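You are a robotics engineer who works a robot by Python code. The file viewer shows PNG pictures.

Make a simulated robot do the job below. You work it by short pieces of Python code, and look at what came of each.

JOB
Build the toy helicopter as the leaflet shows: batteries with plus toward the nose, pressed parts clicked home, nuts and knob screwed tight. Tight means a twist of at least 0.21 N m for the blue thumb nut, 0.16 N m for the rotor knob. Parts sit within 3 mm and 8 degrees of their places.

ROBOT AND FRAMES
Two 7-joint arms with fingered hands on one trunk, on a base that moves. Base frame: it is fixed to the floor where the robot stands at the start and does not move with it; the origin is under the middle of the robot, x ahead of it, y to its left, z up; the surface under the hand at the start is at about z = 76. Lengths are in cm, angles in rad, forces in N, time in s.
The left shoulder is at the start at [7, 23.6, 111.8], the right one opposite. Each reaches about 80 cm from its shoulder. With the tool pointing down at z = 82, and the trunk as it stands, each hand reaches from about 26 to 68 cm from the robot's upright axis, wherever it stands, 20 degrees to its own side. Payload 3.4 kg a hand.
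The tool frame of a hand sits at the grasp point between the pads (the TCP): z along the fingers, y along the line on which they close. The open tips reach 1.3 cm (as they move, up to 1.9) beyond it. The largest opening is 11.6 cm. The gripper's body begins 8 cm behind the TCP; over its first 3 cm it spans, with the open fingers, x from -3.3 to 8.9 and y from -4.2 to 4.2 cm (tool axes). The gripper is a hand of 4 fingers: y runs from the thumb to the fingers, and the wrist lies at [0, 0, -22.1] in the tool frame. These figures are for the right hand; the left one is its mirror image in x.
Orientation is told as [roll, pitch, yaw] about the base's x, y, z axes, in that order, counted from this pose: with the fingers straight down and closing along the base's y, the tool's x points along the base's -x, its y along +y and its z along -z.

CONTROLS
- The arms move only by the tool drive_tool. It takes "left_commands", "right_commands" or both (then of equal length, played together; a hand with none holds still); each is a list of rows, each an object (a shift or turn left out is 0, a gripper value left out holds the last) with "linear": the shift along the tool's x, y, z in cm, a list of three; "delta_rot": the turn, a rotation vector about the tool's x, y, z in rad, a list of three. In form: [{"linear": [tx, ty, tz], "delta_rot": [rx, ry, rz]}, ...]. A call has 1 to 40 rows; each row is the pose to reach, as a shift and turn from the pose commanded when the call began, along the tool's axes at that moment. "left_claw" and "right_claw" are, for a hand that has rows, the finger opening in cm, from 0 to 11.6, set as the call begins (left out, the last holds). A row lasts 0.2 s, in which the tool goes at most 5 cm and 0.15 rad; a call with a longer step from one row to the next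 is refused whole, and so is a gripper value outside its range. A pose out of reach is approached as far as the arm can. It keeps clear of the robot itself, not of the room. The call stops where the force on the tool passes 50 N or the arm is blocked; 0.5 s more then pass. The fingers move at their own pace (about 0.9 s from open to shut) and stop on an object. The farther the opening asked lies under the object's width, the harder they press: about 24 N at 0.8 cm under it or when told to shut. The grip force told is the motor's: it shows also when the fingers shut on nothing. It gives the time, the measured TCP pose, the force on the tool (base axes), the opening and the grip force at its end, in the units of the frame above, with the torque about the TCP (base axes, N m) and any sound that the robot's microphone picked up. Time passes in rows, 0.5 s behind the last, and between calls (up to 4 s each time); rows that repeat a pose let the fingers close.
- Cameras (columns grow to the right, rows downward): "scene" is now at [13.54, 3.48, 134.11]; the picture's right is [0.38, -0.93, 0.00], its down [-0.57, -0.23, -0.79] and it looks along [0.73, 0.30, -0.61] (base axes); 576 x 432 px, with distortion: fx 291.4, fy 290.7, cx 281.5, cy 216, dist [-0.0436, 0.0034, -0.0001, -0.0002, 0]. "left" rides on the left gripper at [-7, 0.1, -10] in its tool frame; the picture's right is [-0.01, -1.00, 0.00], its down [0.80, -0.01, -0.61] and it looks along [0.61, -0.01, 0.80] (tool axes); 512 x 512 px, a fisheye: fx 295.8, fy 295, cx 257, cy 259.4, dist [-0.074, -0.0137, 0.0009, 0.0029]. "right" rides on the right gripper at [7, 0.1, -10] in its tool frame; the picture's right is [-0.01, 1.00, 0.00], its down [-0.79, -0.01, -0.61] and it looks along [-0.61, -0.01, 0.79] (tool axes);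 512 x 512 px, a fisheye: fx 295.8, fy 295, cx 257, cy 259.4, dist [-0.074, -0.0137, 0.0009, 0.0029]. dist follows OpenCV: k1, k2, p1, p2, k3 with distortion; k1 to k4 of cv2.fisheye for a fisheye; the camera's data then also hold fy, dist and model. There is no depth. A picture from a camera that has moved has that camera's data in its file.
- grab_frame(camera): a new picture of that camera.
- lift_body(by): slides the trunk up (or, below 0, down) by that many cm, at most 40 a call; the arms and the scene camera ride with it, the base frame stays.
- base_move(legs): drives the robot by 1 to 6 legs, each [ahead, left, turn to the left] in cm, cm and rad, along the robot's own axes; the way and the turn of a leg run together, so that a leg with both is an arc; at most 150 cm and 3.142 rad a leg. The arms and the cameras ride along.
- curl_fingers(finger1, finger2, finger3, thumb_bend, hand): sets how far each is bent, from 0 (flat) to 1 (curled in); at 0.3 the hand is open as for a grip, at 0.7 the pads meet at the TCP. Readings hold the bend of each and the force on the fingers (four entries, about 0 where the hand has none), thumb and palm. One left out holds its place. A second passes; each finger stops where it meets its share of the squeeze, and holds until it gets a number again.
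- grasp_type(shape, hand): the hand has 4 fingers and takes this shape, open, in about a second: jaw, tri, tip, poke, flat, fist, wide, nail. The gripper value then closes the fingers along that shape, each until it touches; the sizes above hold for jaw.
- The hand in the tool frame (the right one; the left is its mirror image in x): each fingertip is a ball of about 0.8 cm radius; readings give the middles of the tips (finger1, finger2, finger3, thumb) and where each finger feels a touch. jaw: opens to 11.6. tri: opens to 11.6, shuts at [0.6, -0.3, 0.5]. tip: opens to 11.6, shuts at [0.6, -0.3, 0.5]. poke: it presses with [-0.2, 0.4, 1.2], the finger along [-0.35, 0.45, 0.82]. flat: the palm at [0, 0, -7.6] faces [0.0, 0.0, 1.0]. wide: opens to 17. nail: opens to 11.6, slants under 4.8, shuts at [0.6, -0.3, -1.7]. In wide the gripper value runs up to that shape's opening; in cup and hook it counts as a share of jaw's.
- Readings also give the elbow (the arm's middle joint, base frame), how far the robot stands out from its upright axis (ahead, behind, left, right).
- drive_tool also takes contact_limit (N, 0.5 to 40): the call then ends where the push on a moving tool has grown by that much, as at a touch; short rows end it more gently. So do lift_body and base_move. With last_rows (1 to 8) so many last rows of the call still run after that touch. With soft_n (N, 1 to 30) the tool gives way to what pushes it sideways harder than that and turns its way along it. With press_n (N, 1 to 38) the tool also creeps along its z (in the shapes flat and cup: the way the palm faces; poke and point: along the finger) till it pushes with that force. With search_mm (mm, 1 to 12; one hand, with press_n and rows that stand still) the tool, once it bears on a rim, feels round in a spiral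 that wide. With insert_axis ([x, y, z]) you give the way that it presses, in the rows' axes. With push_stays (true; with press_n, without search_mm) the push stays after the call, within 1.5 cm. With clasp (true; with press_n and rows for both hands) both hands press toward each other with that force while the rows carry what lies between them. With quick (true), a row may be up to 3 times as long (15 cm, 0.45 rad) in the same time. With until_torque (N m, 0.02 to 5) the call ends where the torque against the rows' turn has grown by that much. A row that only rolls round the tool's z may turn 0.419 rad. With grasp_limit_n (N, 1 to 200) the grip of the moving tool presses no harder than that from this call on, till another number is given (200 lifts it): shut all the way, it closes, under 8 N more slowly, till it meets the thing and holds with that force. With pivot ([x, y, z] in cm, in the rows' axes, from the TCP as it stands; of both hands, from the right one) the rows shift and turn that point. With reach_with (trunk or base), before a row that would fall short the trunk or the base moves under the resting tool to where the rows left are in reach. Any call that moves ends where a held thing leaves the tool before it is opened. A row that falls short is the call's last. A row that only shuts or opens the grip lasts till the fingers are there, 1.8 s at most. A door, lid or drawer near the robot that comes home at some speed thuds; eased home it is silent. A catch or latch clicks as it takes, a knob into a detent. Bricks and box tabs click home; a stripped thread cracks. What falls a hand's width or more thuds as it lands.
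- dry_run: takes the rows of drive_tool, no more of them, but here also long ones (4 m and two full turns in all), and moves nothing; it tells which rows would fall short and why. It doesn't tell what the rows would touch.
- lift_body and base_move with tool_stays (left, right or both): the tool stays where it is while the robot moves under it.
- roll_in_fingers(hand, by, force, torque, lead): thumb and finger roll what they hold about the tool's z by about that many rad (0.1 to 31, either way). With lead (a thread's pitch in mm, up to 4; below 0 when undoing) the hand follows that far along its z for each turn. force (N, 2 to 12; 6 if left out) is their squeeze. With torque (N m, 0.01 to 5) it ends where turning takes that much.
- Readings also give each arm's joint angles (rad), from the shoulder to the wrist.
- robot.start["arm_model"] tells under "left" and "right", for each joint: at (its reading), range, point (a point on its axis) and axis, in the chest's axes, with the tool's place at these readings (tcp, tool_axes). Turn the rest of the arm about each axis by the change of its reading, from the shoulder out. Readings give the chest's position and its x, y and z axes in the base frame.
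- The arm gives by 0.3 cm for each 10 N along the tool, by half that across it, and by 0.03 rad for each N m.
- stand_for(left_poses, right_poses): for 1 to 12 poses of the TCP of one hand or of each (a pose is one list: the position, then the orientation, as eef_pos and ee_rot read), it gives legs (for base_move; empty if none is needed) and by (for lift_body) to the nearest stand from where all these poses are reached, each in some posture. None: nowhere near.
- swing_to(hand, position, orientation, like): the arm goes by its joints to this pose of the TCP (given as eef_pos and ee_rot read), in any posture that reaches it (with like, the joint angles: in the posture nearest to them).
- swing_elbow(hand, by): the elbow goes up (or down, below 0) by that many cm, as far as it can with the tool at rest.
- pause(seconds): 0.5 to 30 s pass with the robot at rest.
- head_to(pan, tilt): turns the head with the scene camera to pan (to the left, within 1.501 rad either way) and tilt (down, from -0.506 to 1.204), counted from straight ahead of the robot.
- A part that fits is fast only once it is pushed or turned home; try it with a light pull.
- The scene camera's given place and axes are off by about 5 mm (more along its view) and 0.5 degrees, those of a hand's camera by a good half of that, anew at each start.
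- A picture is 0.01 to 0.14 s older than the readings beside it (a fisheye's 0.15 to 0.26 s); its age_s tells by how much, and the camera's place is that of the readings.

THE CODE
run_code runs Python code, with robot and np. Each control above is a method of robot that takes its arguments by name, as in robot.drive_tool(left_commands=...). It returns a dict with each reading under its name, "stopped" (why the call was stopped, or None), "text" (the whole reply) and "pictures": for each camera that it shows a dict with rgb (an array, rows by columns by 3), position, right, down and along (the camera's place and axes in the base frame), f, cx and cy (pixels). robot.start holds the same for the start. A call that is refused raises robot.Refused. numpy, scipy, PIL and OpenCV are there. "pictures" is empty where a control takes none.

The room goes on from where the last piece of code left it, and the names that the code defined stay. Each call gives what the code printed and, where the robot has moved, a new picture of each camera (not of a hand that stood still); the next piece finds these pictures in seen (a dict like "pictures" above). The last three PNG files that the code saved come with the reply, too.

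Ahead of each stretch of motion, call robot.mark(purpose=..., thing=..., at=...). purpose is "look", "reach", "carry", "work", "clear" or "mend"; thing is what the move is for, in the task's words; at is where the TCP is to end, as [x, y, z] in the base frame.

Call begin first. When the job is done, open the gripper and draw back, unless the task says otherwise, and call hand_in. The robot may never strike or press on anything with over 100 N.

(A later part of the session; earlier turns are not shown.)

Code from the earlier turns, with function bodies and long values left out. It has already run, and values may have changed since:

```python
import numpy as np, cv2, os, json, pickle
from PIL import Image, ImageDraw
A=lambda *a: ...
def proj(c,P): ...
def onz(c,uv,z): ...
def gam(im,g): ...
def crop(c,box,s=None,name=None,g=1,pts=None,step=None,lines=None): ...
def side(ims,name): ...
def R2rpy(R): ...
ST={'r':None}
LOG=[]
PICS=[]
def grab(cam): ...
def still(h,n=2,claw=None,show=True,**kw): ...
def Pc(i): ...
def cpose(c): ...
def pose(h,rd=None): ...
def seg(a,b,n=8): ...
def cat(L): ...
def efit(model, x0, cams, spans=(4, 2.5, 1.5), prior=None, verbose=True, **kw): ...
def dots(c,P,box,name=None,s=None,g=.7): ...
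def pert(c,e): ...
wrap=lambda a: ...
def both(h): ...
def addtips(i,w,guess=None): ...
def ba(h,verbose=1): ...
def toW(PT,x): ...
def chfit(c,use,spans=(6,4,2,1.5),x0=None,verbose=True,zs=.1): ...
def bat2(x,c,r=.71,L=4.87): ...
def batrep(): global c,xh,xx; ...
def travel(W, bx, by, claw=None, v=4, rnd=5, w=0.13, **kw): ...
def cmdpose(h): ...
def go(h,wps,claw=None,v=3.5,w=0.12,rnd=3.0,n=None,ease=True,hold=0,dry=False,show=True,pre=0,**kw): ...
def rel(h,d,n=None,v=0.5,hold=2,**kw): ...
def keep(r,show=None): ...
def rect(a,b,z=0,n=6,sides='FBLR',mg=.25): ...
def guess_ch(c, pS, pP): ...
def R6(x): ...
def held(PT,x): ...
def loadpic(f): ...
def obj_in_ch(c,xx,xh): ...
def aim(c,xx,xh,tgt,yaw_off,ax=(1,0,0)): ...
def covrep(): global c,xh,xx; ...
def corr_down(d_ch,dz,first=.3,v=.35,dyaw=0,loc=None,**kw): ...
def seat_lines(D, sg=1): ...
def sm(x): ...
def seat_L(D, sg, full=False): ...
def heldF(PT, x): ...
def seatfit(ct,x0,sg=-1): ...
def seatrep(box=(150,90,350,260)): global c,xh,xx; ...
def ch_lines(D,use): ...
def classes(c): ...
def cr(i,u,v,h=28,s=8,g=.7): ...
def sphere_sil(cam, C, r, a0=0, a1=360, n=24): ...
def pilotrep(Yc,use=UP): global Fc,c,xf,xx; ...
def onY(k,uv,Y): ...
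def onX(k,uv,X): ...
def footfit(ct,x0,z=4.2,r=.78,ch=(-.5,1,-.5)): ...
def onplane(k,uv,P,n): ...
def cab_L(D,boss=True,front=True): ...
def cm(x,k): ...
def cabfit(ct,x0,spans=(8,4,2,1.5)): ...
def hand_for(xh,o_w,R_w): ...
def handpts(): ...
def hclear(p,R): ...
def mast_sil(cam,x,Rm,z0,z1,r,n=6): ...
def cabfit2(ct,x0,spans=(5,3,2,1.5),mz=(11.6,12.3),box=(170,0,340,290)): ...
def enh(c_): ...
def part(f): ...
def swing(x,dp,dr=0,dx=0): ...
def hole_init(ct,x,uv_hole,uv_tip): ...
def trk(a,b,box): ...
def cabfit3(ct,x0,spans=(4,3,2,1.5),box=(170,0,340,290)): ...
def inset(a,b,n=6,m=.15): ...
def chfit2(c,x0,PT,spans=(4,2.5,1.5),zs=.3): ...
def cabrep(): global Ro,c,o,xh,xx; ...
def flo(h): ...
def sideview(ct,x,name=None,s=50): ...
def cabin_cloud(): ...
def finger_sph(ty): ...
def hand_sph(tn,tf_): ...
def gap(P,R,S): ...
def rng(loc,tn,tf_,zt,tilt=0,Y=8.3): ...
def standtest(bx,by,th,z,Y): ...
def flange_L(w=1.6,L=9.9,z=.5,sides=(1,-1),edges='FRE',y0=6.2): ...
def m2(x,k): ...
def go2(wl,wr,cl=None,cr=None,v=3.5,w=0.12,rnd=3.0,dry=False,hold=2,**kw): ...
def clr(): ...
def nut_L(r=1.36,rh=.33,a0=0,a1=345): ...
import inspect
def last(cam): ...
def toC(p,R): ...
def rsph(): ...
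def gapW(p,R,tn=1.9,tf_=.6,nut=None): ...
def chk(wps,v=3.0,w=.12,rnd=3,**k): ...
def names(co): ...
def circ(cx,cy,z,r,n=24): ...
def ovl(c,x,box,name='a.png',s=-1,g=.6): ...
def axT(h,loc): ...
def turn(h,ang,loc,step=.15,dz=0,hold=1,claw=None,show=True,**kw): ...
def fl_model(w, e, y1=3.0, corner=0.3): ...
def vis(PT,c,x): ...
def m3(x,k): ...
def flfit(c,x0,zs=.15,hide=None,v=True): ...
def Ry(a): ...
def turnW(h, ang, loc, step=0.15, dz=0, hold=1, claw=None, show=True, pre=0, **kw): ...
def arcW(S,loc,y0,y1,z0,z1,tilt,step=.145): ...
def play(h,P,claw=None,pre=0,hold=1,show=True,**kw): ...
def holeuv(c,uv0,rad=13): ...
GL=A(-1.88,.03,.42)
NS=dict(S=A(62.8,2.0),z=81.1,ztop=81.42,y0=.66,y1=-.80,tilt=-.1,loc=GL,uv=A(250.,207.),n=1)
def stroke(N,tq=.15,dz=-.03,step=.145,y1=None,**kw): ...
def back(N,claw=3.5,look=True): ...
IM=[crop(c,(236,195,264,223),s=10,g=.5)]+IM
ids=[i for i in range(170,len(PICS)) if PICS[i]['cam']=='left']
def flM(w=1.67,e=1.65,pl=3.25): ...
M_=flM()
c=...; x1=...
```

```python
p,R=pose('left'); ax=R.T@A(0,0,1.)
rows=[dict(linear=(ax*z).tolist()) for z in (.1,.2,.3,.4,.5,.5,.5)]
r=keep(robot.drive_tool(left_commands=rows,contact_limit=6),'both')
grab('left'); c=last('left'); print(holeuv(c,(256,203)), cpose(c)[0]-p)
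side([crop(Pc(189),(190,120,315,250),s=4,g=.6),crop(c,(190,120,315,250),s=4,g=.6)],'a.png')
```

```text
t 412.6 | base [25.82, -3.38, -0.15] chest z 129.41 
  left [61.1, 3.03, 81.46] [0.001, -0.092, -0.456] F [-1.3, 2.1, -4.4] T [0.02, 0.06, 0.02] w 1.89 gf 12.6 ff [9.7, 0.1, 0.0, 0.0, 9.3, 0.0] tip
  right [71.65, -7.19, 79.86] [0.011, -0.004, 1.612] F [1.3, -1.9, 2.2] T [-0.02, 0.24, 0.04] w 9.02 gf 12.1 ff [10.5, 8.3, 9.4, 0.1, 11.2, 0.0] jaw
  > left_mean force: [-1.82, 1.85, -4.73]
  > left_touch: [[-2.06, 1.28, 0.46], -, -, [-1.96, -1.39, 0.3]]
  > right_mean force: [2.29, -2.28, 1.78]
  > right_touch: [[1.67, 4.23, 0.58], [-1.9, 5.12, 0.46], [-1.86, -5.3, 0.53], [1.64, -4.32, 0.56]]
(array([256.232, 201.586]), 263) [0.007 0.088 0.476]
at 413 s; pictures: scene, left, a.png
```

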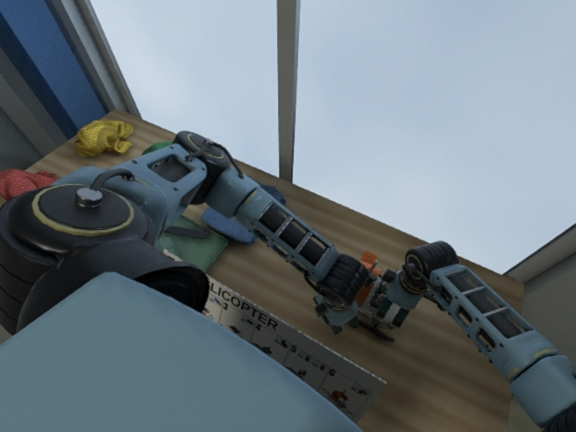

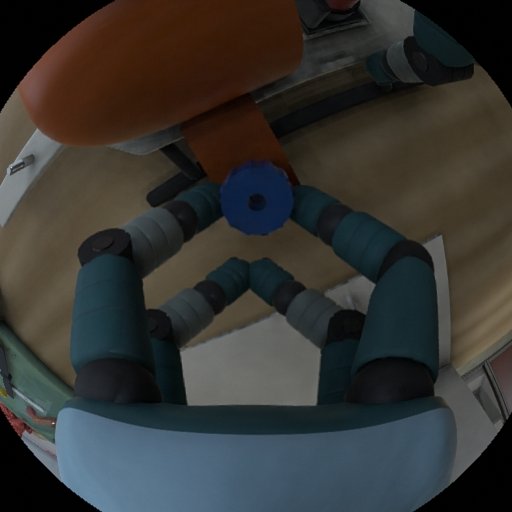

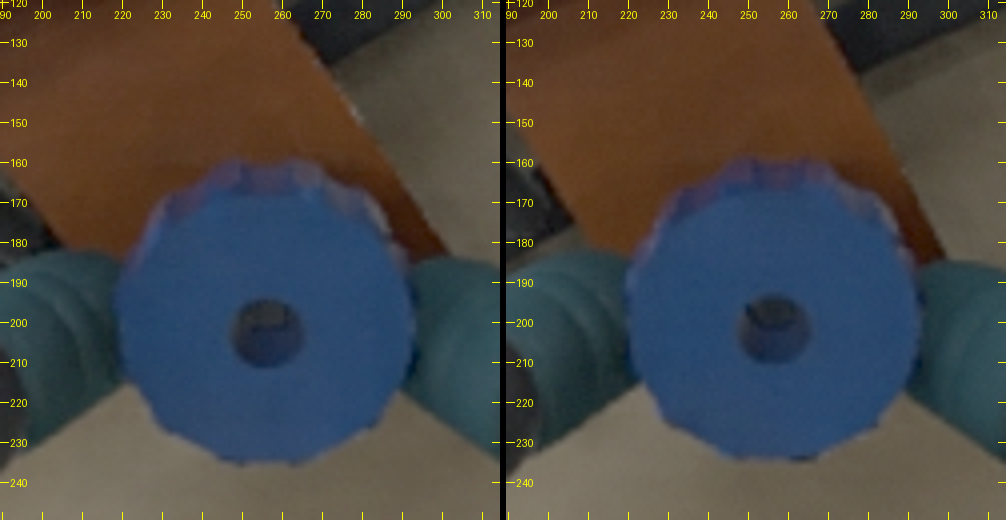

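```python
NS.update(S=A(62.8,2.02),z=81.0,y0=.74,y1=-.9)
def nut_h(c,N,x0=A(62.85,1.97,79.65,-1.52)):
    x1=efit(lambda x,k:toW(M_,x),x0,[c],spans=(6,3,2),prior=[1,1,.05,.003],verbose=False)
    uv,_=holeuv(c,N['uv']); o=A(c['position']); d=onz(c,uv,80)-o; d/=np.linalg.norm(d)
    t=((x1[:2]-o[:2])@d[:2])/(d[:2]@d[:2]); q=o+t*d
    return round(q[2]-x1[2],2)
p,R=pose('left')
P=[(p+A(0,0,-.2),R),(p+A(0,0,-.42),R)]+arcW(NS['S'],GL,-.46,-.9,NS['z'],NS['z'],-.1)
r=play('left',P,hold=1,until_torque=.22)
IM=[]
for i in range(5):
    c=back(NS); print('    top above flange',nut_h(c,NS)); uv,_=holeuv(c,NS['uv']); u,v=uv.round().astype(int); IM.append(crop(c,(u-14,v-14,u+14,v+14),s=10,g=.5))
    r=stroke(NS,tq=.22,dz=-.02)
    if r['stopped']: break
side(IM,'a.png')
```

```text
t 414.2 | base [25.82, -3.38, -0.15] chest z 129.34 | STOP: stopped in row 6 (left hand): the torque grew by the amount asked; the commanded pose is now the measured one
  left [60.98, 3.43, 81.06] [0.005, -0.093, -0.636] F [-4.2, 3.0, -1.8] T [0.03, 0.03, 0.02] w 1.88 gf 12.0 ff [10.1, 0.0, 0.0, 0.0, 9.0, 0.1] tip
    tips [[-1.88, 1.61, 0.43], [1.88, 0.68, 0.33], [1.82, -0.28, 0.31], [-1.72, -1.9, 0.24]] q [0.951, 0.719, -1.791, 1.936, -2.363, 1.152, -0.618] elb [56.36, 32.16, 115.9]
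  > left_touch: [[-2.09, 1.1, 0.4], -, -, [-2.19, -1.41, 0.33]]
  > right_touch: [[1.69, 4.21, 0.53], [-1.88, 5.09, 0.46], [-1.88, -5.26, 0.47], [1.7, -4.41, 0.53]]
  back: uv [264.3 209.6] 240 nut [62.91  1.61 81.42] pinch [62.77  2.04 80.97] None
    top above flange 2.07
  stroke 8 yaw -0.898 Tz 0.073 F [-0.57  5.4   2.28] ff [17.4, 0.1, 0.0, 0.0, 8.2, 0.0] | right F [0.79, -3.58, -0.19] [-0.04, 0.01, 0.11] | None []
  back: uv [259.9 204.1] 250 nut [62.88  1.81 81.42] pinch [62.69  1.96 80.97] None
    top above flange 1.64
  stroke 9 yaw -0.898 Tz 0.029 F [3.02 2.14 0.09] ff [12.0, 0.0, 0.1, 0.0, 8.7, 0.0] | right F [-1.18, -1.49, 0.23] [-0.09, -0.02, 0.15] | None []
  back: uv [263.7 206.8] 247 nut [62.91  1.82 81.42] pinch [62.68  2.13 80.89] None
    top above flange 1.88
  stroke 10 yaw -0.896 Tz 0.081 F [2.91 3.78 2.18] ff [20.0, 0.0, 0.0, 0.0, 8.9, 0.0] | right F [-0.61, -3.17, -0.13] [-0.05, 0.0, 0.16] | None []
  back: uv [261.  204.1] 247 nut [62.87  1.69 81.42] pinch [62.65  1.88 81.  ] None
    top above flange 1.51
  stroke 11 yaw -0.901 Tz 0.067 F [ 5.02 -0.1   1.96] ff [19.6, 0.0, 0.1, 0.1, 9.5, 0.0] | right F [-2.44, -0.85, 0.18] [0.01, 0.01, 0.13] | None []
  back: uv [262.1 213.7] 241 nut [62.74  1.93 81.42] pinch [62.71  2.36 80.78] None
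    top above flange 1.99
  stroke 12 yaw -0.894 Tz 0.037 F [ 2.87  1.7  -0.3 ] ff [15.7, 0.0, 0.1, 0.0, 7.4, 0.0] | right F [-1.47, -1.99, 0.18] [0.01, 0.05, 0.27] | None []
at 462 s; pictures: scene, left, a.png
```

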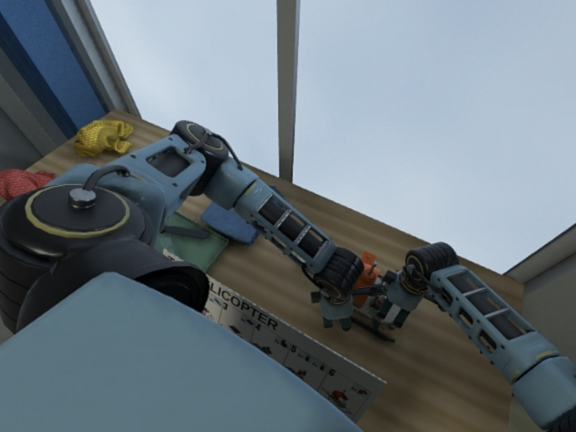

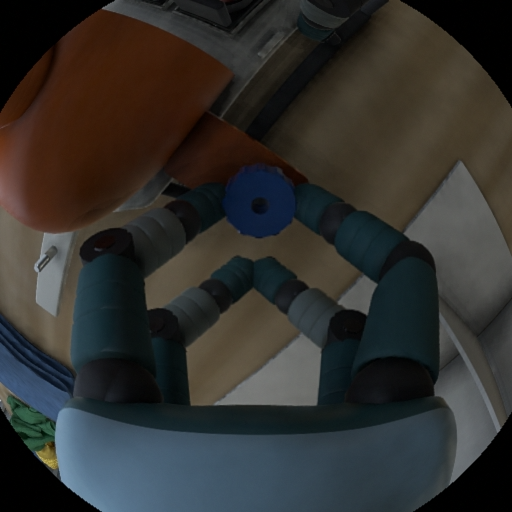

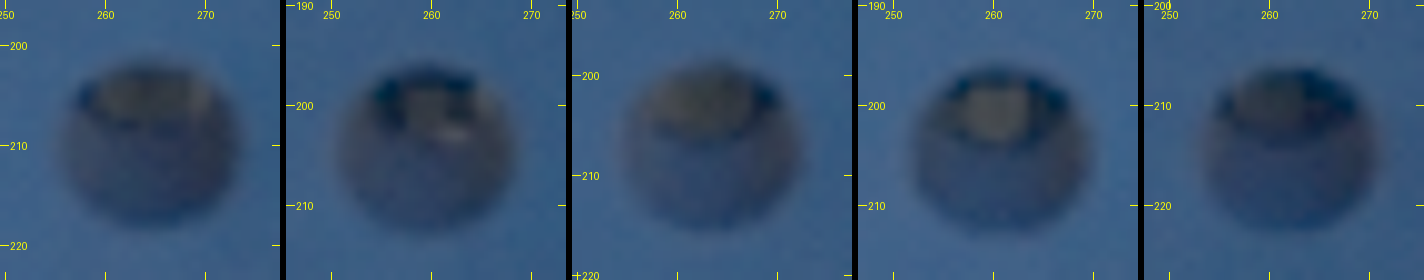

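```python
def rrows(h,ang,d=(0,0,0),dz=0,step=.145,pre=0,hold=1,d_end=(0,0,0)):
    p,R=pose(h); ax=R.T@A(0,0,-1.); n=int(np.ceil(abs(ang)/step)); d=R.T@A(d); de=R.T@A(d_end)
    return [dict(linear=(d+(de+ax*dz)*min(i,n)/n).tolist(),delta_rot=(ax*ang*min(i,n)/n).tolist()) for i in [0]*pre+list(range(1,n+1+hold))]
def yawnow(N):
    y=ST['r']['left_ee_rot'][2]; mid=(N['y0']+N['y1'])/2; return mid+wrap(y-mid)
def depth(c,uv):
    # dark stud top inside the hole: rough depth below the nut's top
    u,v=uv; im=c['rgb'].astype(np.float32); vs=np.arange(-8,8.1,.25)
    pr=np.mean([cv2.remap(im,np.full((len(vs),1),u+k,np.float32),(v+vs)[:,None].astype(np.float32),cv2.INTER_LINEAR)[:,0] for k in(-1.5,0,1.5)],0)
    b=(pr[:,2]-pr[:,0])/pr.sum(1); lo=b[(vs>-6)&(vs<-3)].mean(); hi=b[(vs>4)&(vs<6.5)].mean(); k=np.where((b<(lo+hi)/2)&(vs<6))[0]
    return round(float(vs[k.max()]),1) if len(k) else None
def back(N,claw=4.2,d_end=(0,0,0)):
    rows=rrows('left',yawnow(N)-N['y0'],pre=1,hold=2,d_end=d_end)
    r=keep(robot.drive_tool(left_commands=rows,left_claw=claw,pivot=N['loc'].tolist()),None)
    return centre(N)
def centre(N):
    grab('left'); c=last('left'); p,R=cpose(c); uv,n_=holeuv(c,N['uv']); uv,n_=holeuv(c,uv); q=onz(c,uv,N['ztop']); g=p+R@N['loc']
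    N['d']=A(*(q-g)[:2],N['ztop']-N['below']-g[2]); N['q']=q
    print('  open: uv',uv.round(1),n_,'nut',q.round(2),'d',N['d'].round(2),'stud edge',depth(c,uv)); N['c']=c; N['huv']=uv
    return c
def stroke(N,tq=.22,dz=.04,step=.145,y1=None,gain=.8,**kw):
    d=N['d']*A(gain,gain,.5)
    rows=rrows('left',yawnow(N)-(N['y1'] if y1 is None else y1),d=d,dz=dz,step=step,pre=2,hold=2,d_end=N.get('de',(0,0,0)))
    r=keep(robot.drive_tool(left_commands=rows,left_claw=0,pivot=N['loc'].tolist(),until_torque=tq,**kw),None); N['ztop']-=dz; N['n']+=1; N['d']=np.zeros(3)
    T_,F=axT('left',N['loc']); print(' stroke',N['n'],'yaw',r['left_ee_rot'][2],'Tz',T_[2],'F',F.round(1),'ff',r['left_finger forces'][:5],'| right F',r.get('right_mean force'),r['right_wrist_torque'],'|',(r['stopped'] or '')[:70],[l for l in r['text'].split('\n') if 'heard' in l])
    return r
def hcrop(N): u,v=N['huv'].round().astype(int); return crop(N['c'],(u-14,v-14,u+14,v+14),s=9,g=.5)
NS.update(ztop=81.4,below=.45,uv=A(258.,206.))
IM=[]
for i in range(4):
    back(NS); IM.append(hcrop(NS))
    r=stroke(NS)
    if r['stopped']: break
side(IM,'a.png')
```

```text
open: uv [256.1 208.7] 239 nut [62.64  1.73 81.4 ] d [-0.06 -0.19 -0.05] stud edge 0.0
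 stroke 13 yaw -0.456 Tz 0.084 F [2.8 0.2 1.5] ff [10.9, 0.0, 0.0, 0.0, 8.9] | right F None [-0.04, 0.03, -0.06] | stopped in row 13 (left hand): the torque grew by the amount asked; th []
at 470 s; pictures: scene, left, a.png
```

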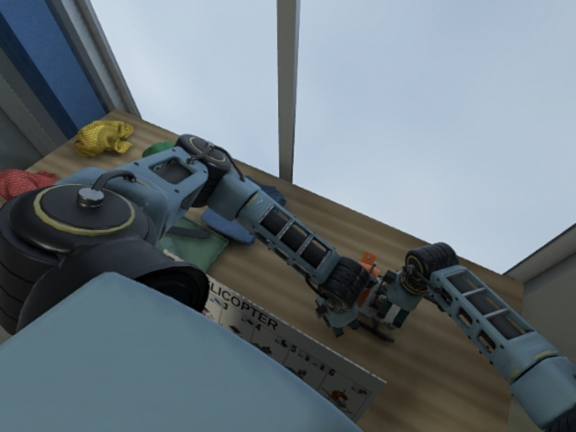

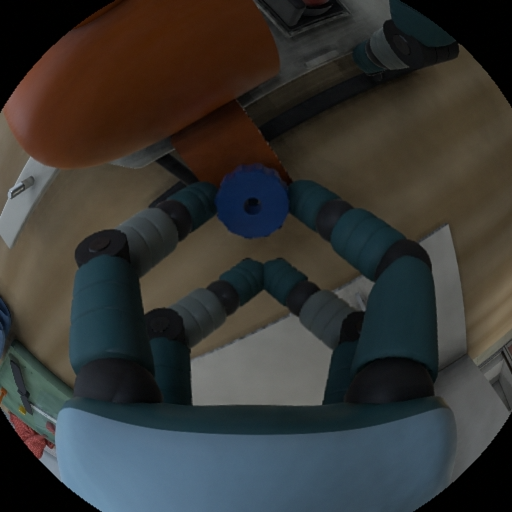

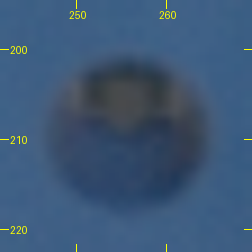

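```python
rows=rrows('left',.42,step=.06,hold=3)
r=keep(robot.drive_tool(left_commands=rows,pivot=GL.tolist(),until_torque=.2),'both'); print(axT('left',GL))
grab('left'); c=last('left'); crop(c,(180,120,330,290),name='a.png',g=.6)
```

```text
t 470.8 | base [25.82, -3.38, -0.15] chest z 129.38 | STOP: stopped in row 3 (left hand): the torque grew by the amount asked; the commanded pose is now the measured one
  left [61.0, 2.69, 81.13] [0.011, -0.095, -0.479] F [0.6, -0.2, -0.5] T [0.01, 0.0, 0.2] w 1.79 gf 11.7 ff [11.1, 0.0, 0.0, 0.0, 9.9, 0.0] tip
  right [71.78, -7.37, 79.93] [0.006, -0.007, 1.608] F [-1.0, -2.0, -0.2] T [0.02, 0.05, -0.08] w 8.9 gf 11.9 ff [10.8, 9.9, 8.9, 0.0, 10.8, 0.1] jaw
  > left_touch: [[-2.3, 2.02, 1.22], -, -, [-1.58, -1.72, 1.13]]
  > right_touch: [[1.75, 4.16, 0.49], [-1.89, 5.2, 0.52], [-1.98, -5.21, 0.52], [1.67, -4.38, 0.49]]
(array([ 0.006, -0.007,  0.198]), array([ 0.6, -0.2, -0.5]))
at 471 s; pictures: scene, a.png
```

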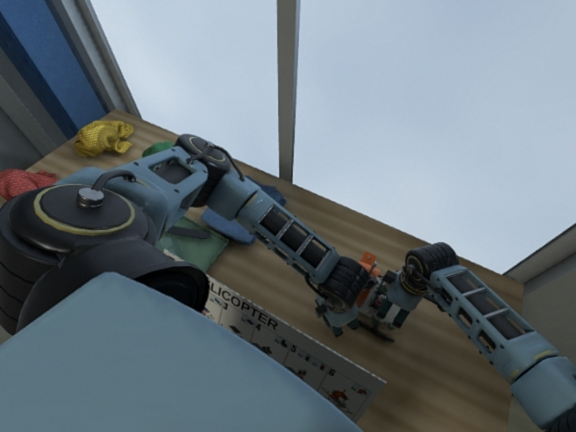

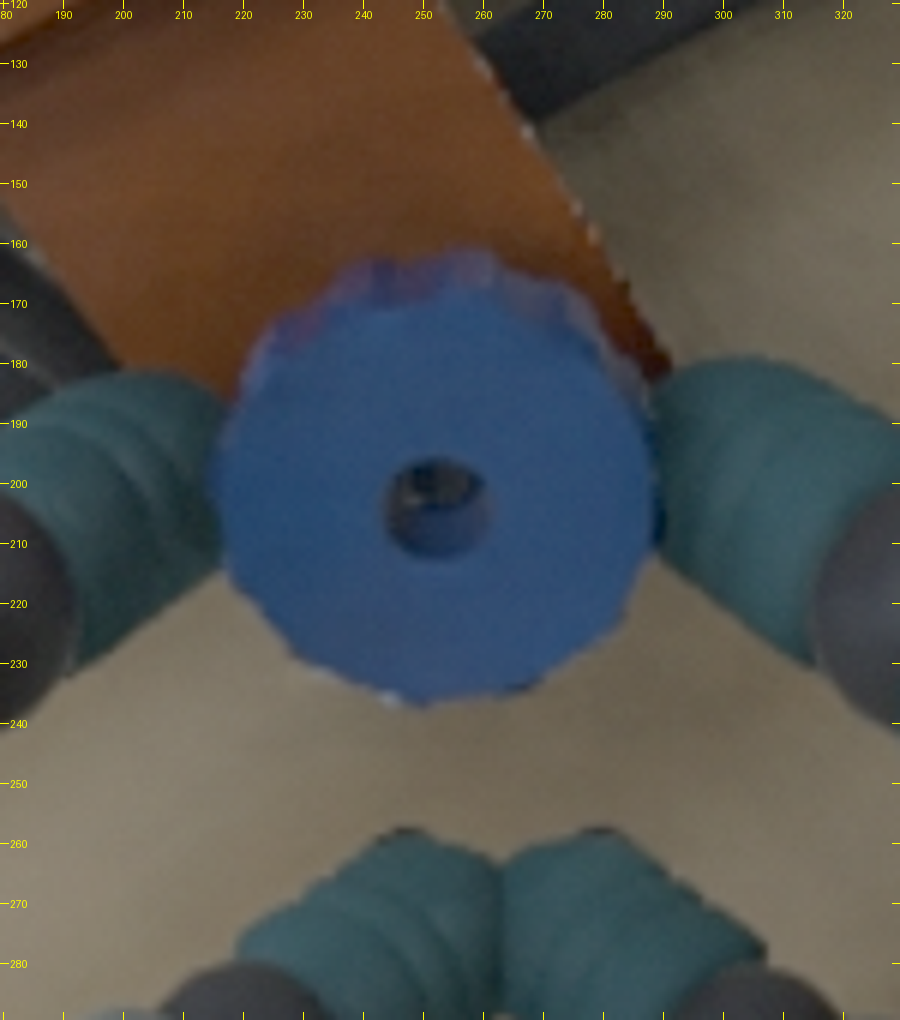

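```python
def centre(N):
    grab('left'); c=last('left'); p,R=cpose(c); uv,n_=holeuv(c,N['uv']); uv,n_=holeuv(c,uv); q=onz(c,uv,N['ztop']); g=p+R@N['loc']
    zr=(A(ST['r']['left_eef_pos'])+R@N['loc'])[2]; zg=(zr+g[2])/2
    N['d']=A(*(q-g)[:2],np.clip(N['zg']-zg,-.2,.3)); N['q']=q
    print('  open: uv',uv.round(1),n_,'nut',q.round(2),'d',N['d'].round(2),'zg',round(zg,2),'stud edge',depth(c,uv)); N['c']=c; N['huv']=uv
    return c
def stroke(N,tq=.2,dz=0,step=.145,y1=None,gain=.8,**kw):
    d=N['d']*A(gain,gain,.5)
    rows=rrows('left',yawnow(N)-(N['y1'] if y1 is None else y1),d=d,dz=dz,step=step,pre=2,hold=2,d_end=N.get('de',(0,0,0)))
    r=keep(robot.drive_tool(left_commands=rows,left_claw=0,pivot=N['loc'].tolist(),until_torque=tq,**kw),None); N['ztop']=max(N['ztop']-.04,N['zmin']); N['n']+=1; N['d']=np.zeros(3)
    T_,F=axT('left',N['loc']); print(' stroke',N['n'],'yaw',r['left_ee_rot'][2],'Tz',T_[2],'F',F.round(1),'ff',r['left_finger forces'][:5],'touch',r.get('left_touch'),'| right',r['right_wrist_torque'][2],'|',(r['stopped'] or '')[:70],[l for l in r['text'].split('\n') if 'heard' in l])
    return r
NS.update(ztop=81.65,zmin=81.35,zg=81.25,uv=A(255.,203.))
rows=rrows('left',yawnow(NS)-NS['y0'],pre=2,hold=2,d=(0,0,.35))
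r=keep(robot.drive_tool(left_commands=[dict(linear=[0,0,0])]+rows,left_claw=4.2,pivot=GL.tolist()),None)
centre(NS); IM=[hcrop(NS)]
for i in range(3):
    r=stroke(NS)
    if r['stopped']: break
    back(NS); IM.append(hcrop(NS))
side(IM,'a.png')
```

```text
open: uv [257.9 201.8] 239 nut [62.97  1.93 81.65] d [ 0.18 -0.06 -0.02] zg 81.27 stud edge -1.0
 stroke 14 yaw -0.902 Tz 0.034 F [-0.7  1.4  0.2] ff [5.7, 0.0, 0.0, 0.0, 5.8] touch [[-1.79, 1.33, 0.4], None, None, [-1.93, -1.26, 0.42]] | right -0.06 |  []
  open: uv [251.8 203.7] 228 nut [62.97  2.03 81.61] d [0.   0.09 0.11] zg 81.14 stud edge -0.5
 stroke 15 yaw -0.898 Tz 0.033 F [ 0.3  0.2 -0. ] ff [11.9, 0.0, 0.0, 0.0, 11.5] touch [[-1.9, 1.47, 0.52], None, None, [-1.78, -1.33, 0.4]] | right -0.01 |  []
  open: uv [255.6 203.6] 234 nut [62.93  2.03 81.57] d [ 0.07 -0.05  0.04] zg 81.21 stud edge 0.2
 stroke 16 yaw -0.894 Tz 0.045 F [-0.5 -0.6 -0. ] ff [10.7, 0.0, 0.0, 0.0, 11.4] touch [[-2.01, 1.48, 0.52], None, None, [-1.72, -1.32, 0.42]] | right -0.06 |  []
  open: uv [250.  201.8] 230 nut [62.98  1.89 81.53] d [-0.05  0.14 -0.07] zg 81.32 stud edge 0.5
at 499 s; pictures: scene, left, a.png
```

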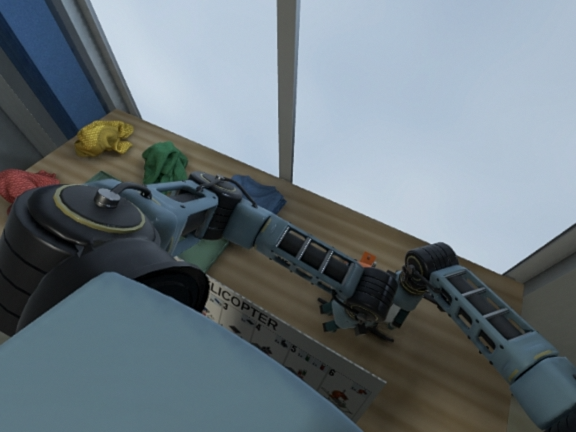

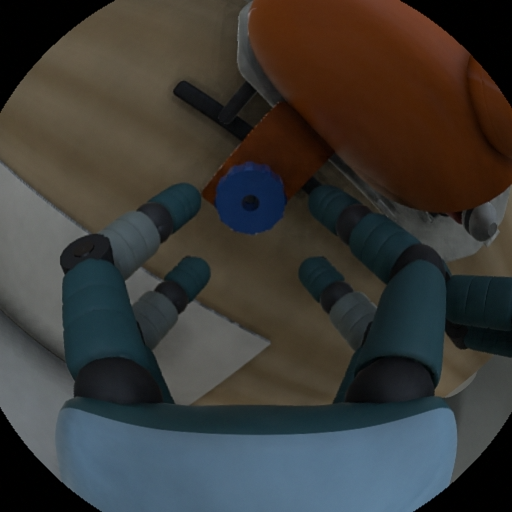

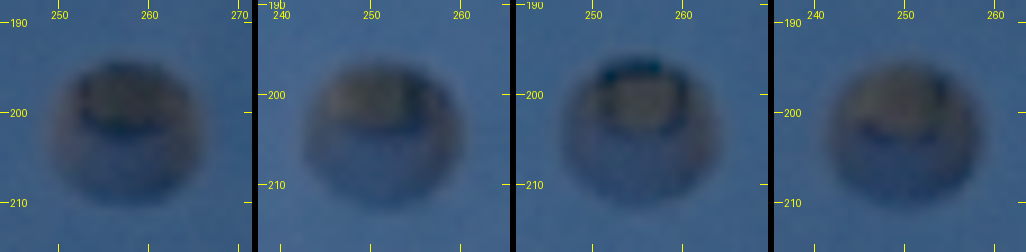

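```python
IM=[]
for i in range(6):
    r=stroke(NS,tq=.16)
    if r['stopped']: break
    back(NS); IM.append(hcrop(NS))
grab('left'); IM.append(crop(last('left'),(190,140,315,250),s=3,g=.6))
side(IM,'a.png')
```

```text
stroke 17 yaw -0.899 Tz 0.018 F [ 2.   0.2 -0.2] ff [11.8, 0.0, 0.0, 0.0, 9.8] touch [[-1.89, 1.33, 0.51], None, None, [-1.74, -1.27, 0.41]] | right -0.03 |  []
  open: uv [255.  203.1] 225 nut [62.86  2.05 81.49] d [ 0.03 -0.05  0.04] zg 81.21 stud edge 1.0
 stroke 18 yaw -0.897 Tz 0.028 F [-0.   0.2  0.5] ff [9.9, 0.1, 0.1, 0.1, 9.9] touch [[-1.83, 1.42, 0.45], None, None, [-1.86, -1.24, 0.47]] | right -0.02 |  []
  open: uv [254.9 204.1] 215 nut [62.98  1.93 81.45] d [-0.02 -0.09  0.04] zg 81.21 stud edge 1.0
 stroke 19 yaw -0.895 Tz 0.047 F [-0.7  1.9 -0.1] ff [11.0, 0.1, 0.0, 0.1, 10.4] touch [[-1.88, 1.41, 0.44], None, None, [-1.88, -1.2, 0.48]] | right -0.08 |  []
  open: uv [253.6 201.9] 228 nut [63.05  2.07 81.41] d [ 0.02  0.02 -0.  ] zg 81.25 stud edge 1.5
 stroke 20 yaw -0.893 Tz 0.008 F [-0.2  2.   0.1] ff [10.6, 0.0, 0.0, 0.1, 9.0] touch [[-1.96, 1.38, 0.52], None, None, [-1.78, -1.32, 0.39]] | right -0.04 |  []
  open: uv [254.8 198.7] 229 nut [62.93  2.07 81.37] d [ 0.13  0.05 -0.06] zg 81.31 stud edge 1.2
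 stroke 21 yaw -0.896 Tz 0.052 F [ 1.5  0.4 -0.3] ff [11.4, 0.1, 0.1, 0.0, 9.8] touch [[-1.97, 1.39, 0.48], None, None, [-1.72, -1.4, 0.43]] | right -0.01 |  []
  open: uv [252.9 203.2] 195 nut [63.04  1.85 81.35] d [-0.07 -0.02  0.01] zg 81.24 stud edge 2.5
 stroke 22 yaw -0.9 Tz 0.044 F [-0.6 -0.4 -0.1] ff [4.0, 0.1, 0.0, 0.0, 4.8] touch [[-1.74, 1.24, 0.41], None, None, [-1.92, -1.31, 0.33]] | right -0.01 |  []
  open: uv [253.3 203.6] 196 nut [62.99  1.88 81.35] d [-0.06 -0.04  0.05] zg 81.2 stud edge 2.2
at 548 s; pictures: scene, a.png
```

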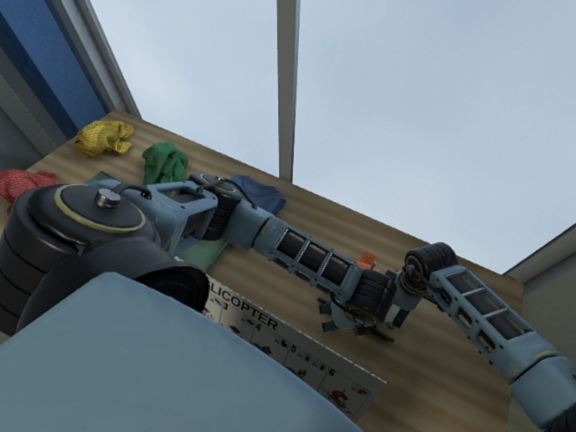

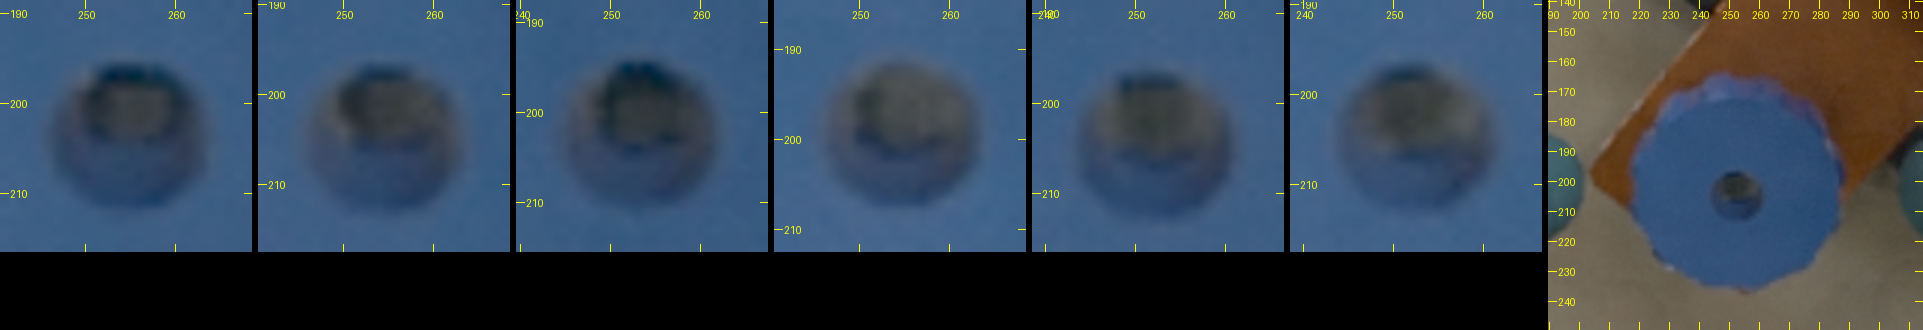

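```python
IM=[]
for i in range(6):
    r=stroke(NS,tq=.16)
    if r['stopped']: break
    back(NS); IM.append(hcrop(NS))
grab('left'); IM.append(crop(last('left'),(190,140,315,250),s=3,g=.6))
side(IM,'a.png')
```

```text
stroke 23 yaw -0.9 Tz 0.041 F [-1.6  1.9  0.1] ff [10.3, 0.1, 0.1, 0.0, 10.1] touch [[-2.0, 1.46, 0.49], None, None, [-1.96, -1.3, 0.37]] | right 0.02 |  []
  open: uv [254.8 201.1] 207 nut [62.92  1.95 81.35] d [ 0.03 -0.04  0.04] zg 81.21 stud edge 2.8
 stroke 24 yaw -0.765 Tz 0.072 F [-0.2  1.5  0.3] ff [10.1, 0.0, 0.0, 0.1, 9.4] touch [[-1.77, 1.36, 0.38], None, None, [-1.93, -1.19, 0.42]] | right 0.01 | stopped in row 14 (left hand): the torque grew by the amount asked; th []
at 561 s; pictures: scene, left, a.png
```

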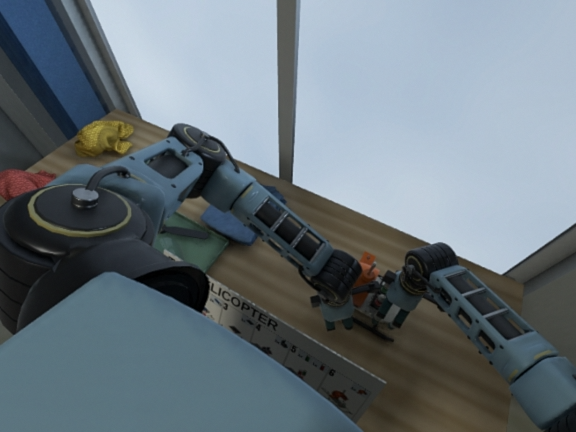

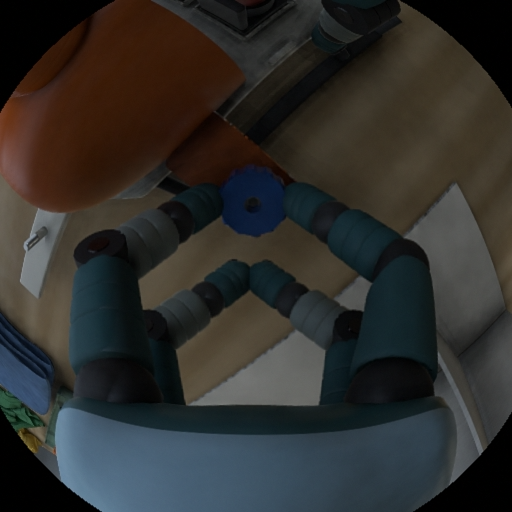

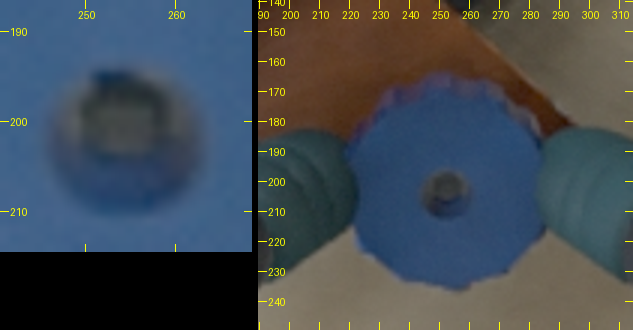

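```python
NS['y0']=.35; back(NS)
d=NS['d']*A(.8,.8,.5)+A(0,0,-.04)
rows=rrows('left',1e-4,d=d,pre=5,hold=0)
r=keep(robot.drive_tool(left_commands=rows,left_claw=0,grasp_limit_n=20),'left')
```

```text
open: uv [251.8 200.6] 201 nut [63.04  2.06 81.35] d [ 0.02  0.08 -0.06] zg 81.31 stud edge 2.2
t 567.4 | base [25.82, -3.38, -0.15] chest z 129.5 
  left [61.01, 1.26, 81.47] [-0.004, -0.132, 0.351] F [-0.5, -0.3, 0.8] T [-0.03, 0.07, -0.04] w 1.65 gf 8.7 ff [6.5, 0.0, 0.0, 0.0, 6.3, 0.0] tip
    tips [[-1.92, 1.97, 0.42], [1.9, 0.7, 0.41], [1.87, -0.4, 0.48], [-1.91, -1.95, 0.39]] q [0.747, 0.595, -1.571, 1.88, -2.506, 1.398, 0.328] elb [54.46, 29.36, 111.66]
  > left_touch: [[-1.91, 1.38, 0.38], -, -, [-1.86, -1.41, 0.44]]
  > right_touch: [[1.66, 4.08, 0.51], [-1.89, 5.12, 0.47], [-1.84, -5.35, 0.43], [1.72, -4.36, 0.49]]
at 567 s; pictures: scene, left
```

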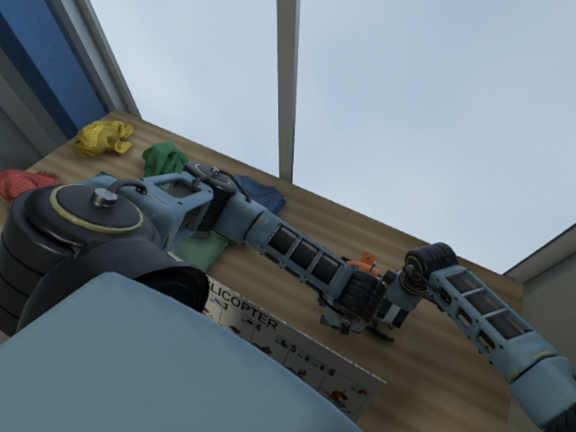

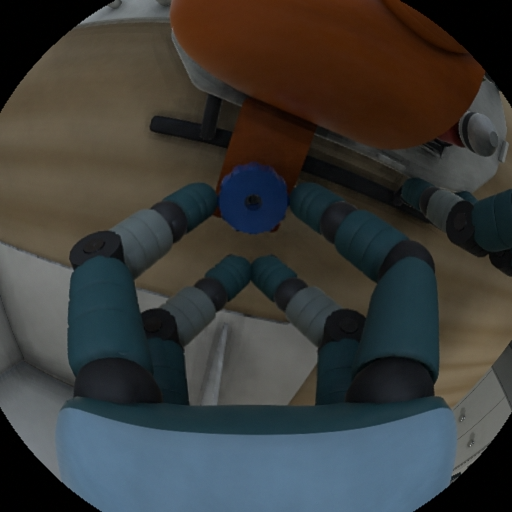

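```python
print(ST['r']['left_finger forces'], axT('left',GL))
rows=rrows('left',.8,step=.035,hold=3)
r=keep(robot.drive_tool(left_commands=rows,pivot=GL.tolist(),until_torque=.28),'both'); print(axT('left',GL)); print(r['text'].split('\n')[0:2])
grab('left'); side([crop(NS['c'],(190,140,315,250),s=4,g=.6),crop(last('left'),(190,140,315,250),s=4,g=.6)],'a.png')
```

```text
[6.5, 0.0, 0.0, 0.0, 6.3, 0.0] (array([-0.035,  0.083, -0.038]), array([-0.5, -0.3,  0.8]))
t 575.7 | base [25.82, -3.38, -0.15] chest z 129.5 
  left [61.3, 2.83, 81.3] [-0.002, -0.125, -0.433] F [-0.7, 1.8, -0.7] T [0.04, 0.06, 0.22] w 1.61 gf 20.0 ff [18.5, 0.0, 0.0, 0.0, 17.3, 0.0] tip
  right [71.59, -7.39, 79.86] [0.005, -0.003, 1.609] F [0.5, -0.9, 0.1] T [-0.06, 0.05, -0.08] w 9.01 gf 11.9 ff [10.0, 9.8, 9.5, 0.0, 10.5, 0.1] jaw
  > left_mean force: [-0.23, 1.18, -0.08]
  > left_touch: [[-1.91, 1.33, 0.29], -, -, [-1.94, -1.28, 0.29]]
  > right_mean force: [0.3, -1.11, -0.18]
  > right_touch: [[1.66, 4.12, 0.61], [-1.91, 5.07, 0.52], [-1.96, -5.29, 0.46], [1.68, -4.38, 0.49]]
(array([0.037, 0.058, 0.201]), array([-0.23,  1.18, -0.08]))
['time_s: 575.7', 'left_eef_pos: [61.3, 2.83, 81.3]']
at 576 s; pictures: scene, left, a.png
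```

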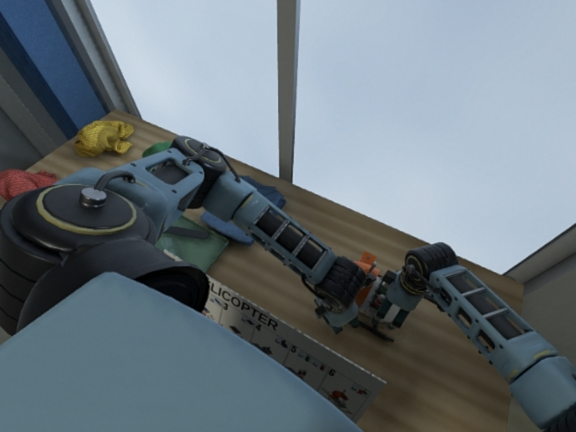

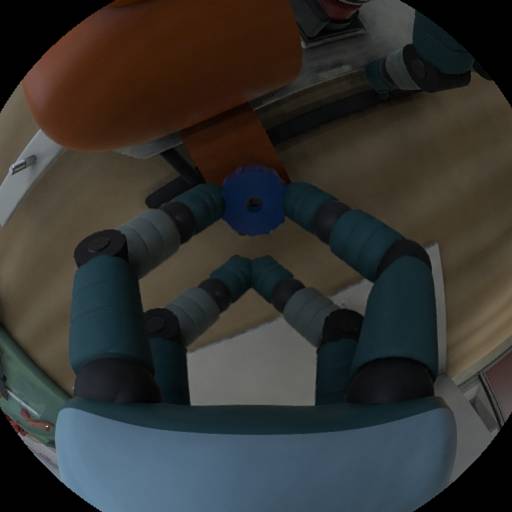

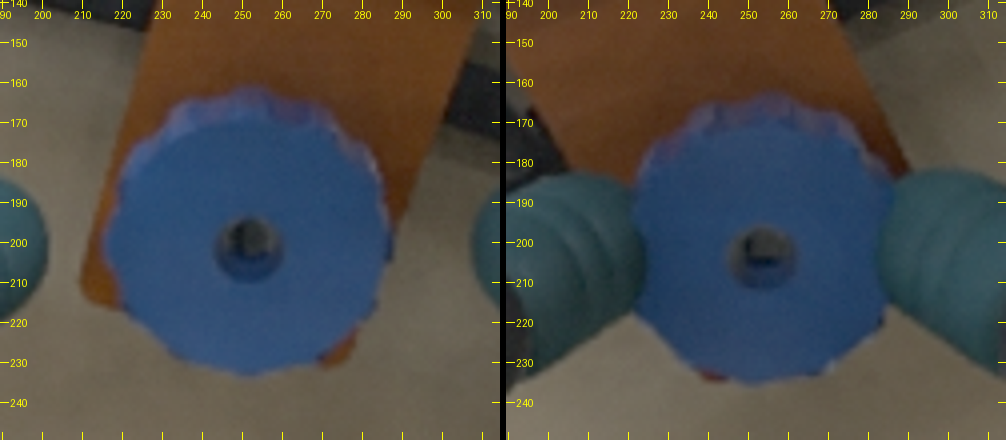

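```python
def polar(c,zt,uv0=(253,203),rr=(1.0,1.7)):
    uv,_=holeuv(c,uv0); q=onz(c,uv,zt); th=np.radians(np.arange(0,360,1.)); rs=np.linspace(rr[1],rr[0],36)
    P=q+np.stack([np.outer(rs,np.cos(th)),np.outer(rs,np.sin(th)),np.zeros((36,360))],-1)
    u=proj(c,P.reshape(-1,3)).reshape(36,360,2).astype(np.float32)
    return cv2.remap(gam(c['rgb'],.6) if True else c['rgb'],u[...,0],u[...,1],cv2.INTER_CUBIC)
ids=[i for i in range(len(PICS)-14,len(PICS)) if PICS[i]['cam']=='left']
rows_=[]
for i in ids[-6:]:
    c=Pc(i); print(i,round(R2rpy(cpose(c)[1])[2],3)); im=np.array(polar(c,81.35)); im=cv2.resize(im,(1440,108),interpolation=cv2.INTER_CUBIC); im[:6,::120]=255; im[-2:]=0; rows_.append(im)
Image.fromarray(np.vstack(rows_)).save('a.png')
```

```text
225 -0.901
226 0.744
227 -0.766
228 0.352
229 0.351
230 -0.435
at 576 s; pictures: a.png
```

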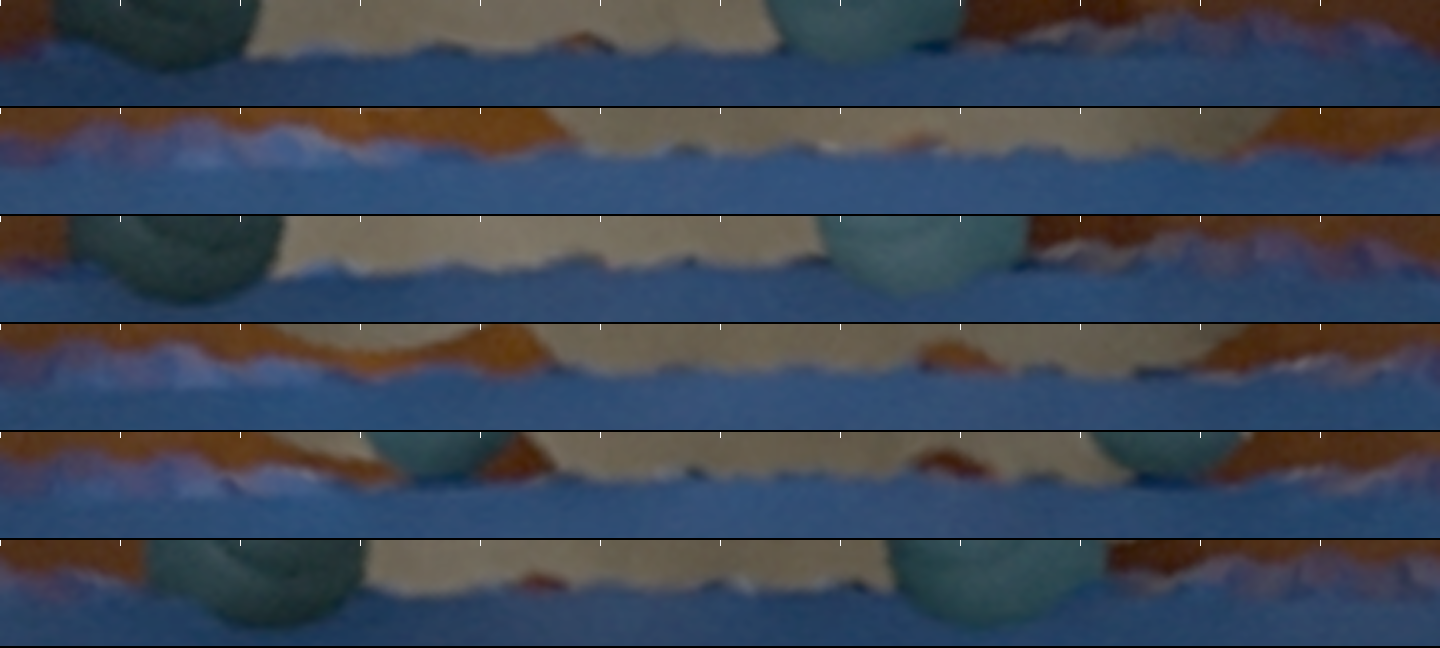

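```python
r=still('left',4,claw=0,grasp_limit_n=40); print(axT('left',GL))
t0=axT('left',GL)[0][2]
rows=rrows('left',.4,step=.05,hold=2)
r=keep(robot.drive_tool(left_commands=rows,pivot=GL.tolist(),until_torque=float(max(.32-t0,.08))),'both'); print(axT('left',GL))
grab('left')
ids=[i for i in range(len(PICS)-8,len(PICS)) if PICS[i]['cam']=='left']
def pol(ids,zt,name='a.png',uv0=(253,203)):
    rows_=[]
    for i in ids:
        c=Pc(i); print(i,round(R2rpy(cpose(c)[1])[2],3)); im=np.array(polar(c,zt,uv0)); im=cv2.resize(im,(1440,108),interpolation=cv2.INTER_CUBIC); im[:6,::120]=255; im[-2:]=0; rows_.append(im)
    Image.fromarray(np.vstack(rows_)).save(name)
pol(ids[-4:],81.35)
```

```text
t 577.2 | base [25.82, -3.38, -0.15] chest z 129.5 
  left [61.31, 2.83, 81.31] [-0.004, -0.129, -0.437] F [-0.3, 1.7, -0.1] T [0.01, 0.05, 0.21] w 1.54 gf 24.1 ff [20.9, 0.0, 0.0, 0.1, 19.4, 0.1] tip
    tips [[-1.85, 1.79, 0.41], [1.89, 0.56, 0.32], [1.91, -0.35, 0.44], [-1.85, -1.83, 0.32]] q [0.883, 0.714, -1.726, 1.944, -2.436, 1.19, -0.414] elb [55.6, 32.38, 115.0]
  > left_mean force: [-0.14, 1.35, 0.03]
  > left_touch: [[-1.87, 1.36, 0.28], -, -, [-1.92, -1.31, 0.28]]
  > right_touch: [[1.66, 4.16, 0.56], [-1.97, 5.11, 0.48], [-1.93, -5.26, 0.46], [1.73, -4.41, 0.45]]
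(array([0.008, 0.05 , 0.187]), array([-0.14,  1.35,  0.03]))
t 578.9 | base [25.82, -3.38, -0.15] chest z 129.43 | STOP: stopped in row 5 (left hand): the torque grew by the amount asked; the commanded pose is now the measured one
  left [61.49, 3.1, 81.34] [-0.005, -0.125, -0.628] F [0.4, -0.3, -0.5] T [0.05, 0.01, 0.3] w 1.53 gf 23.9 ff [21.3, 0.0, 0.1, 0.1, 21.7, 0.0] tip
  right [71.58, -7.39, 79.86] [0.004, -0.003, 1.609] F [-0.2, -0.2, -0.1] T [-0.03, 0.01, -0.16] w 9.01 gf 11.6 ff [10.0, 9.8, 9.7, 0.1, 10.4, 0.0] jaw
  > left_touch: [[-1.93, 1.35, 0.27], -, -, [-1.76, -1.27, 0.25]]
  > right_touch: [[1.73, 4.07, 0.62], [-1.94, 5.12, 0.54], [-1.95, -5.35, 0.43], [1.7, -4.39, 0.51]]
(array([0.045, 0.003, 0.3  ]), array([ 0.4, -0.3, -0.5]))
229 0.351
230 -0.435
231 -0.436
232 -0.627
at 579 s; pictures: scene, left, a.png
```

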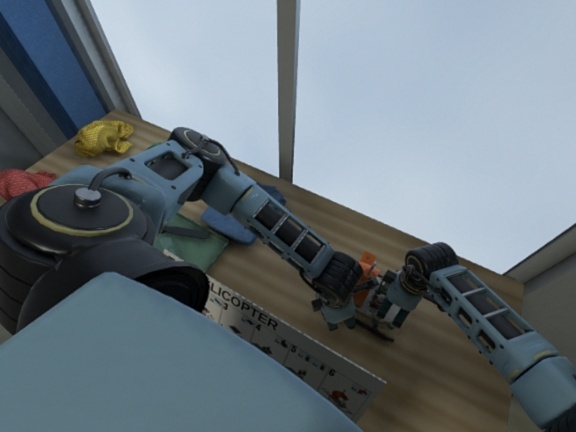

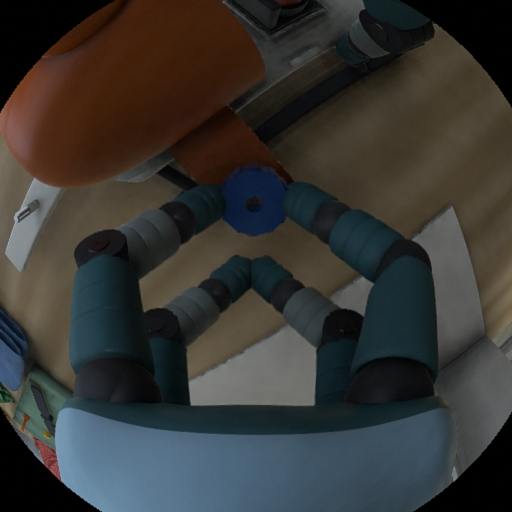

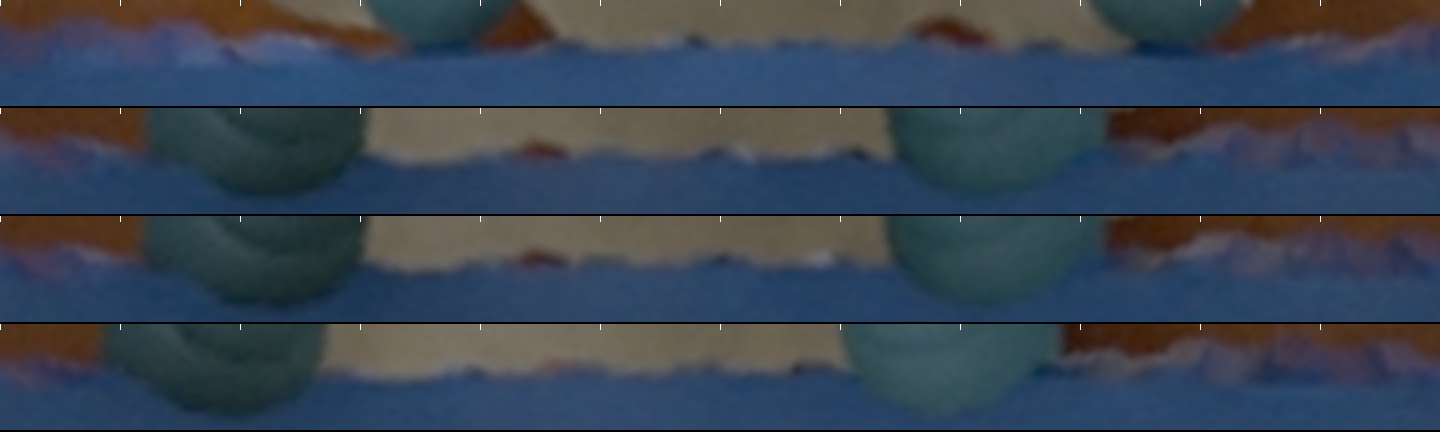

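```python
for r_ in LOG:
    if 285<r_['time_s']<319: print(r_['time_s'],r_['left_eef_pos'],r_['left_ee_rot'],r_['left_gripper_width'],r_['left_shape'],r_['left_finger forces'][:5],r_['left_joint angles'],r_['left_elbow'])
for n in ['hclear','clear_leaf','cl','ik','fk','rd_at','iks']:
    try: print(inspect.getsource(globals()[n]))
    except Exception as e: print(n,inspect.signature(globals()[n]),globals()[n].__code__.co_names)
for i in range(139,150): print(i,PICS[i]['cam'],PICS[i]['position'])
```

```text
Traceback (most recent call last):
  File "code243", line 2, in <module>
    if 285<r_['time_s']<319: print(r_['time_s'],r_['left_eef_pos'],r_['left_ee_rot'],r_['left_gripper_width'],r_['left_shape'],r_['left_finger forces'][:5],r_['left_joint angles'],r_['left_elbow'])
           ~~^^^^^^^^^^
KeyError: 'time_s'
at 579 s; pictures: none, as the robot has not moved
```

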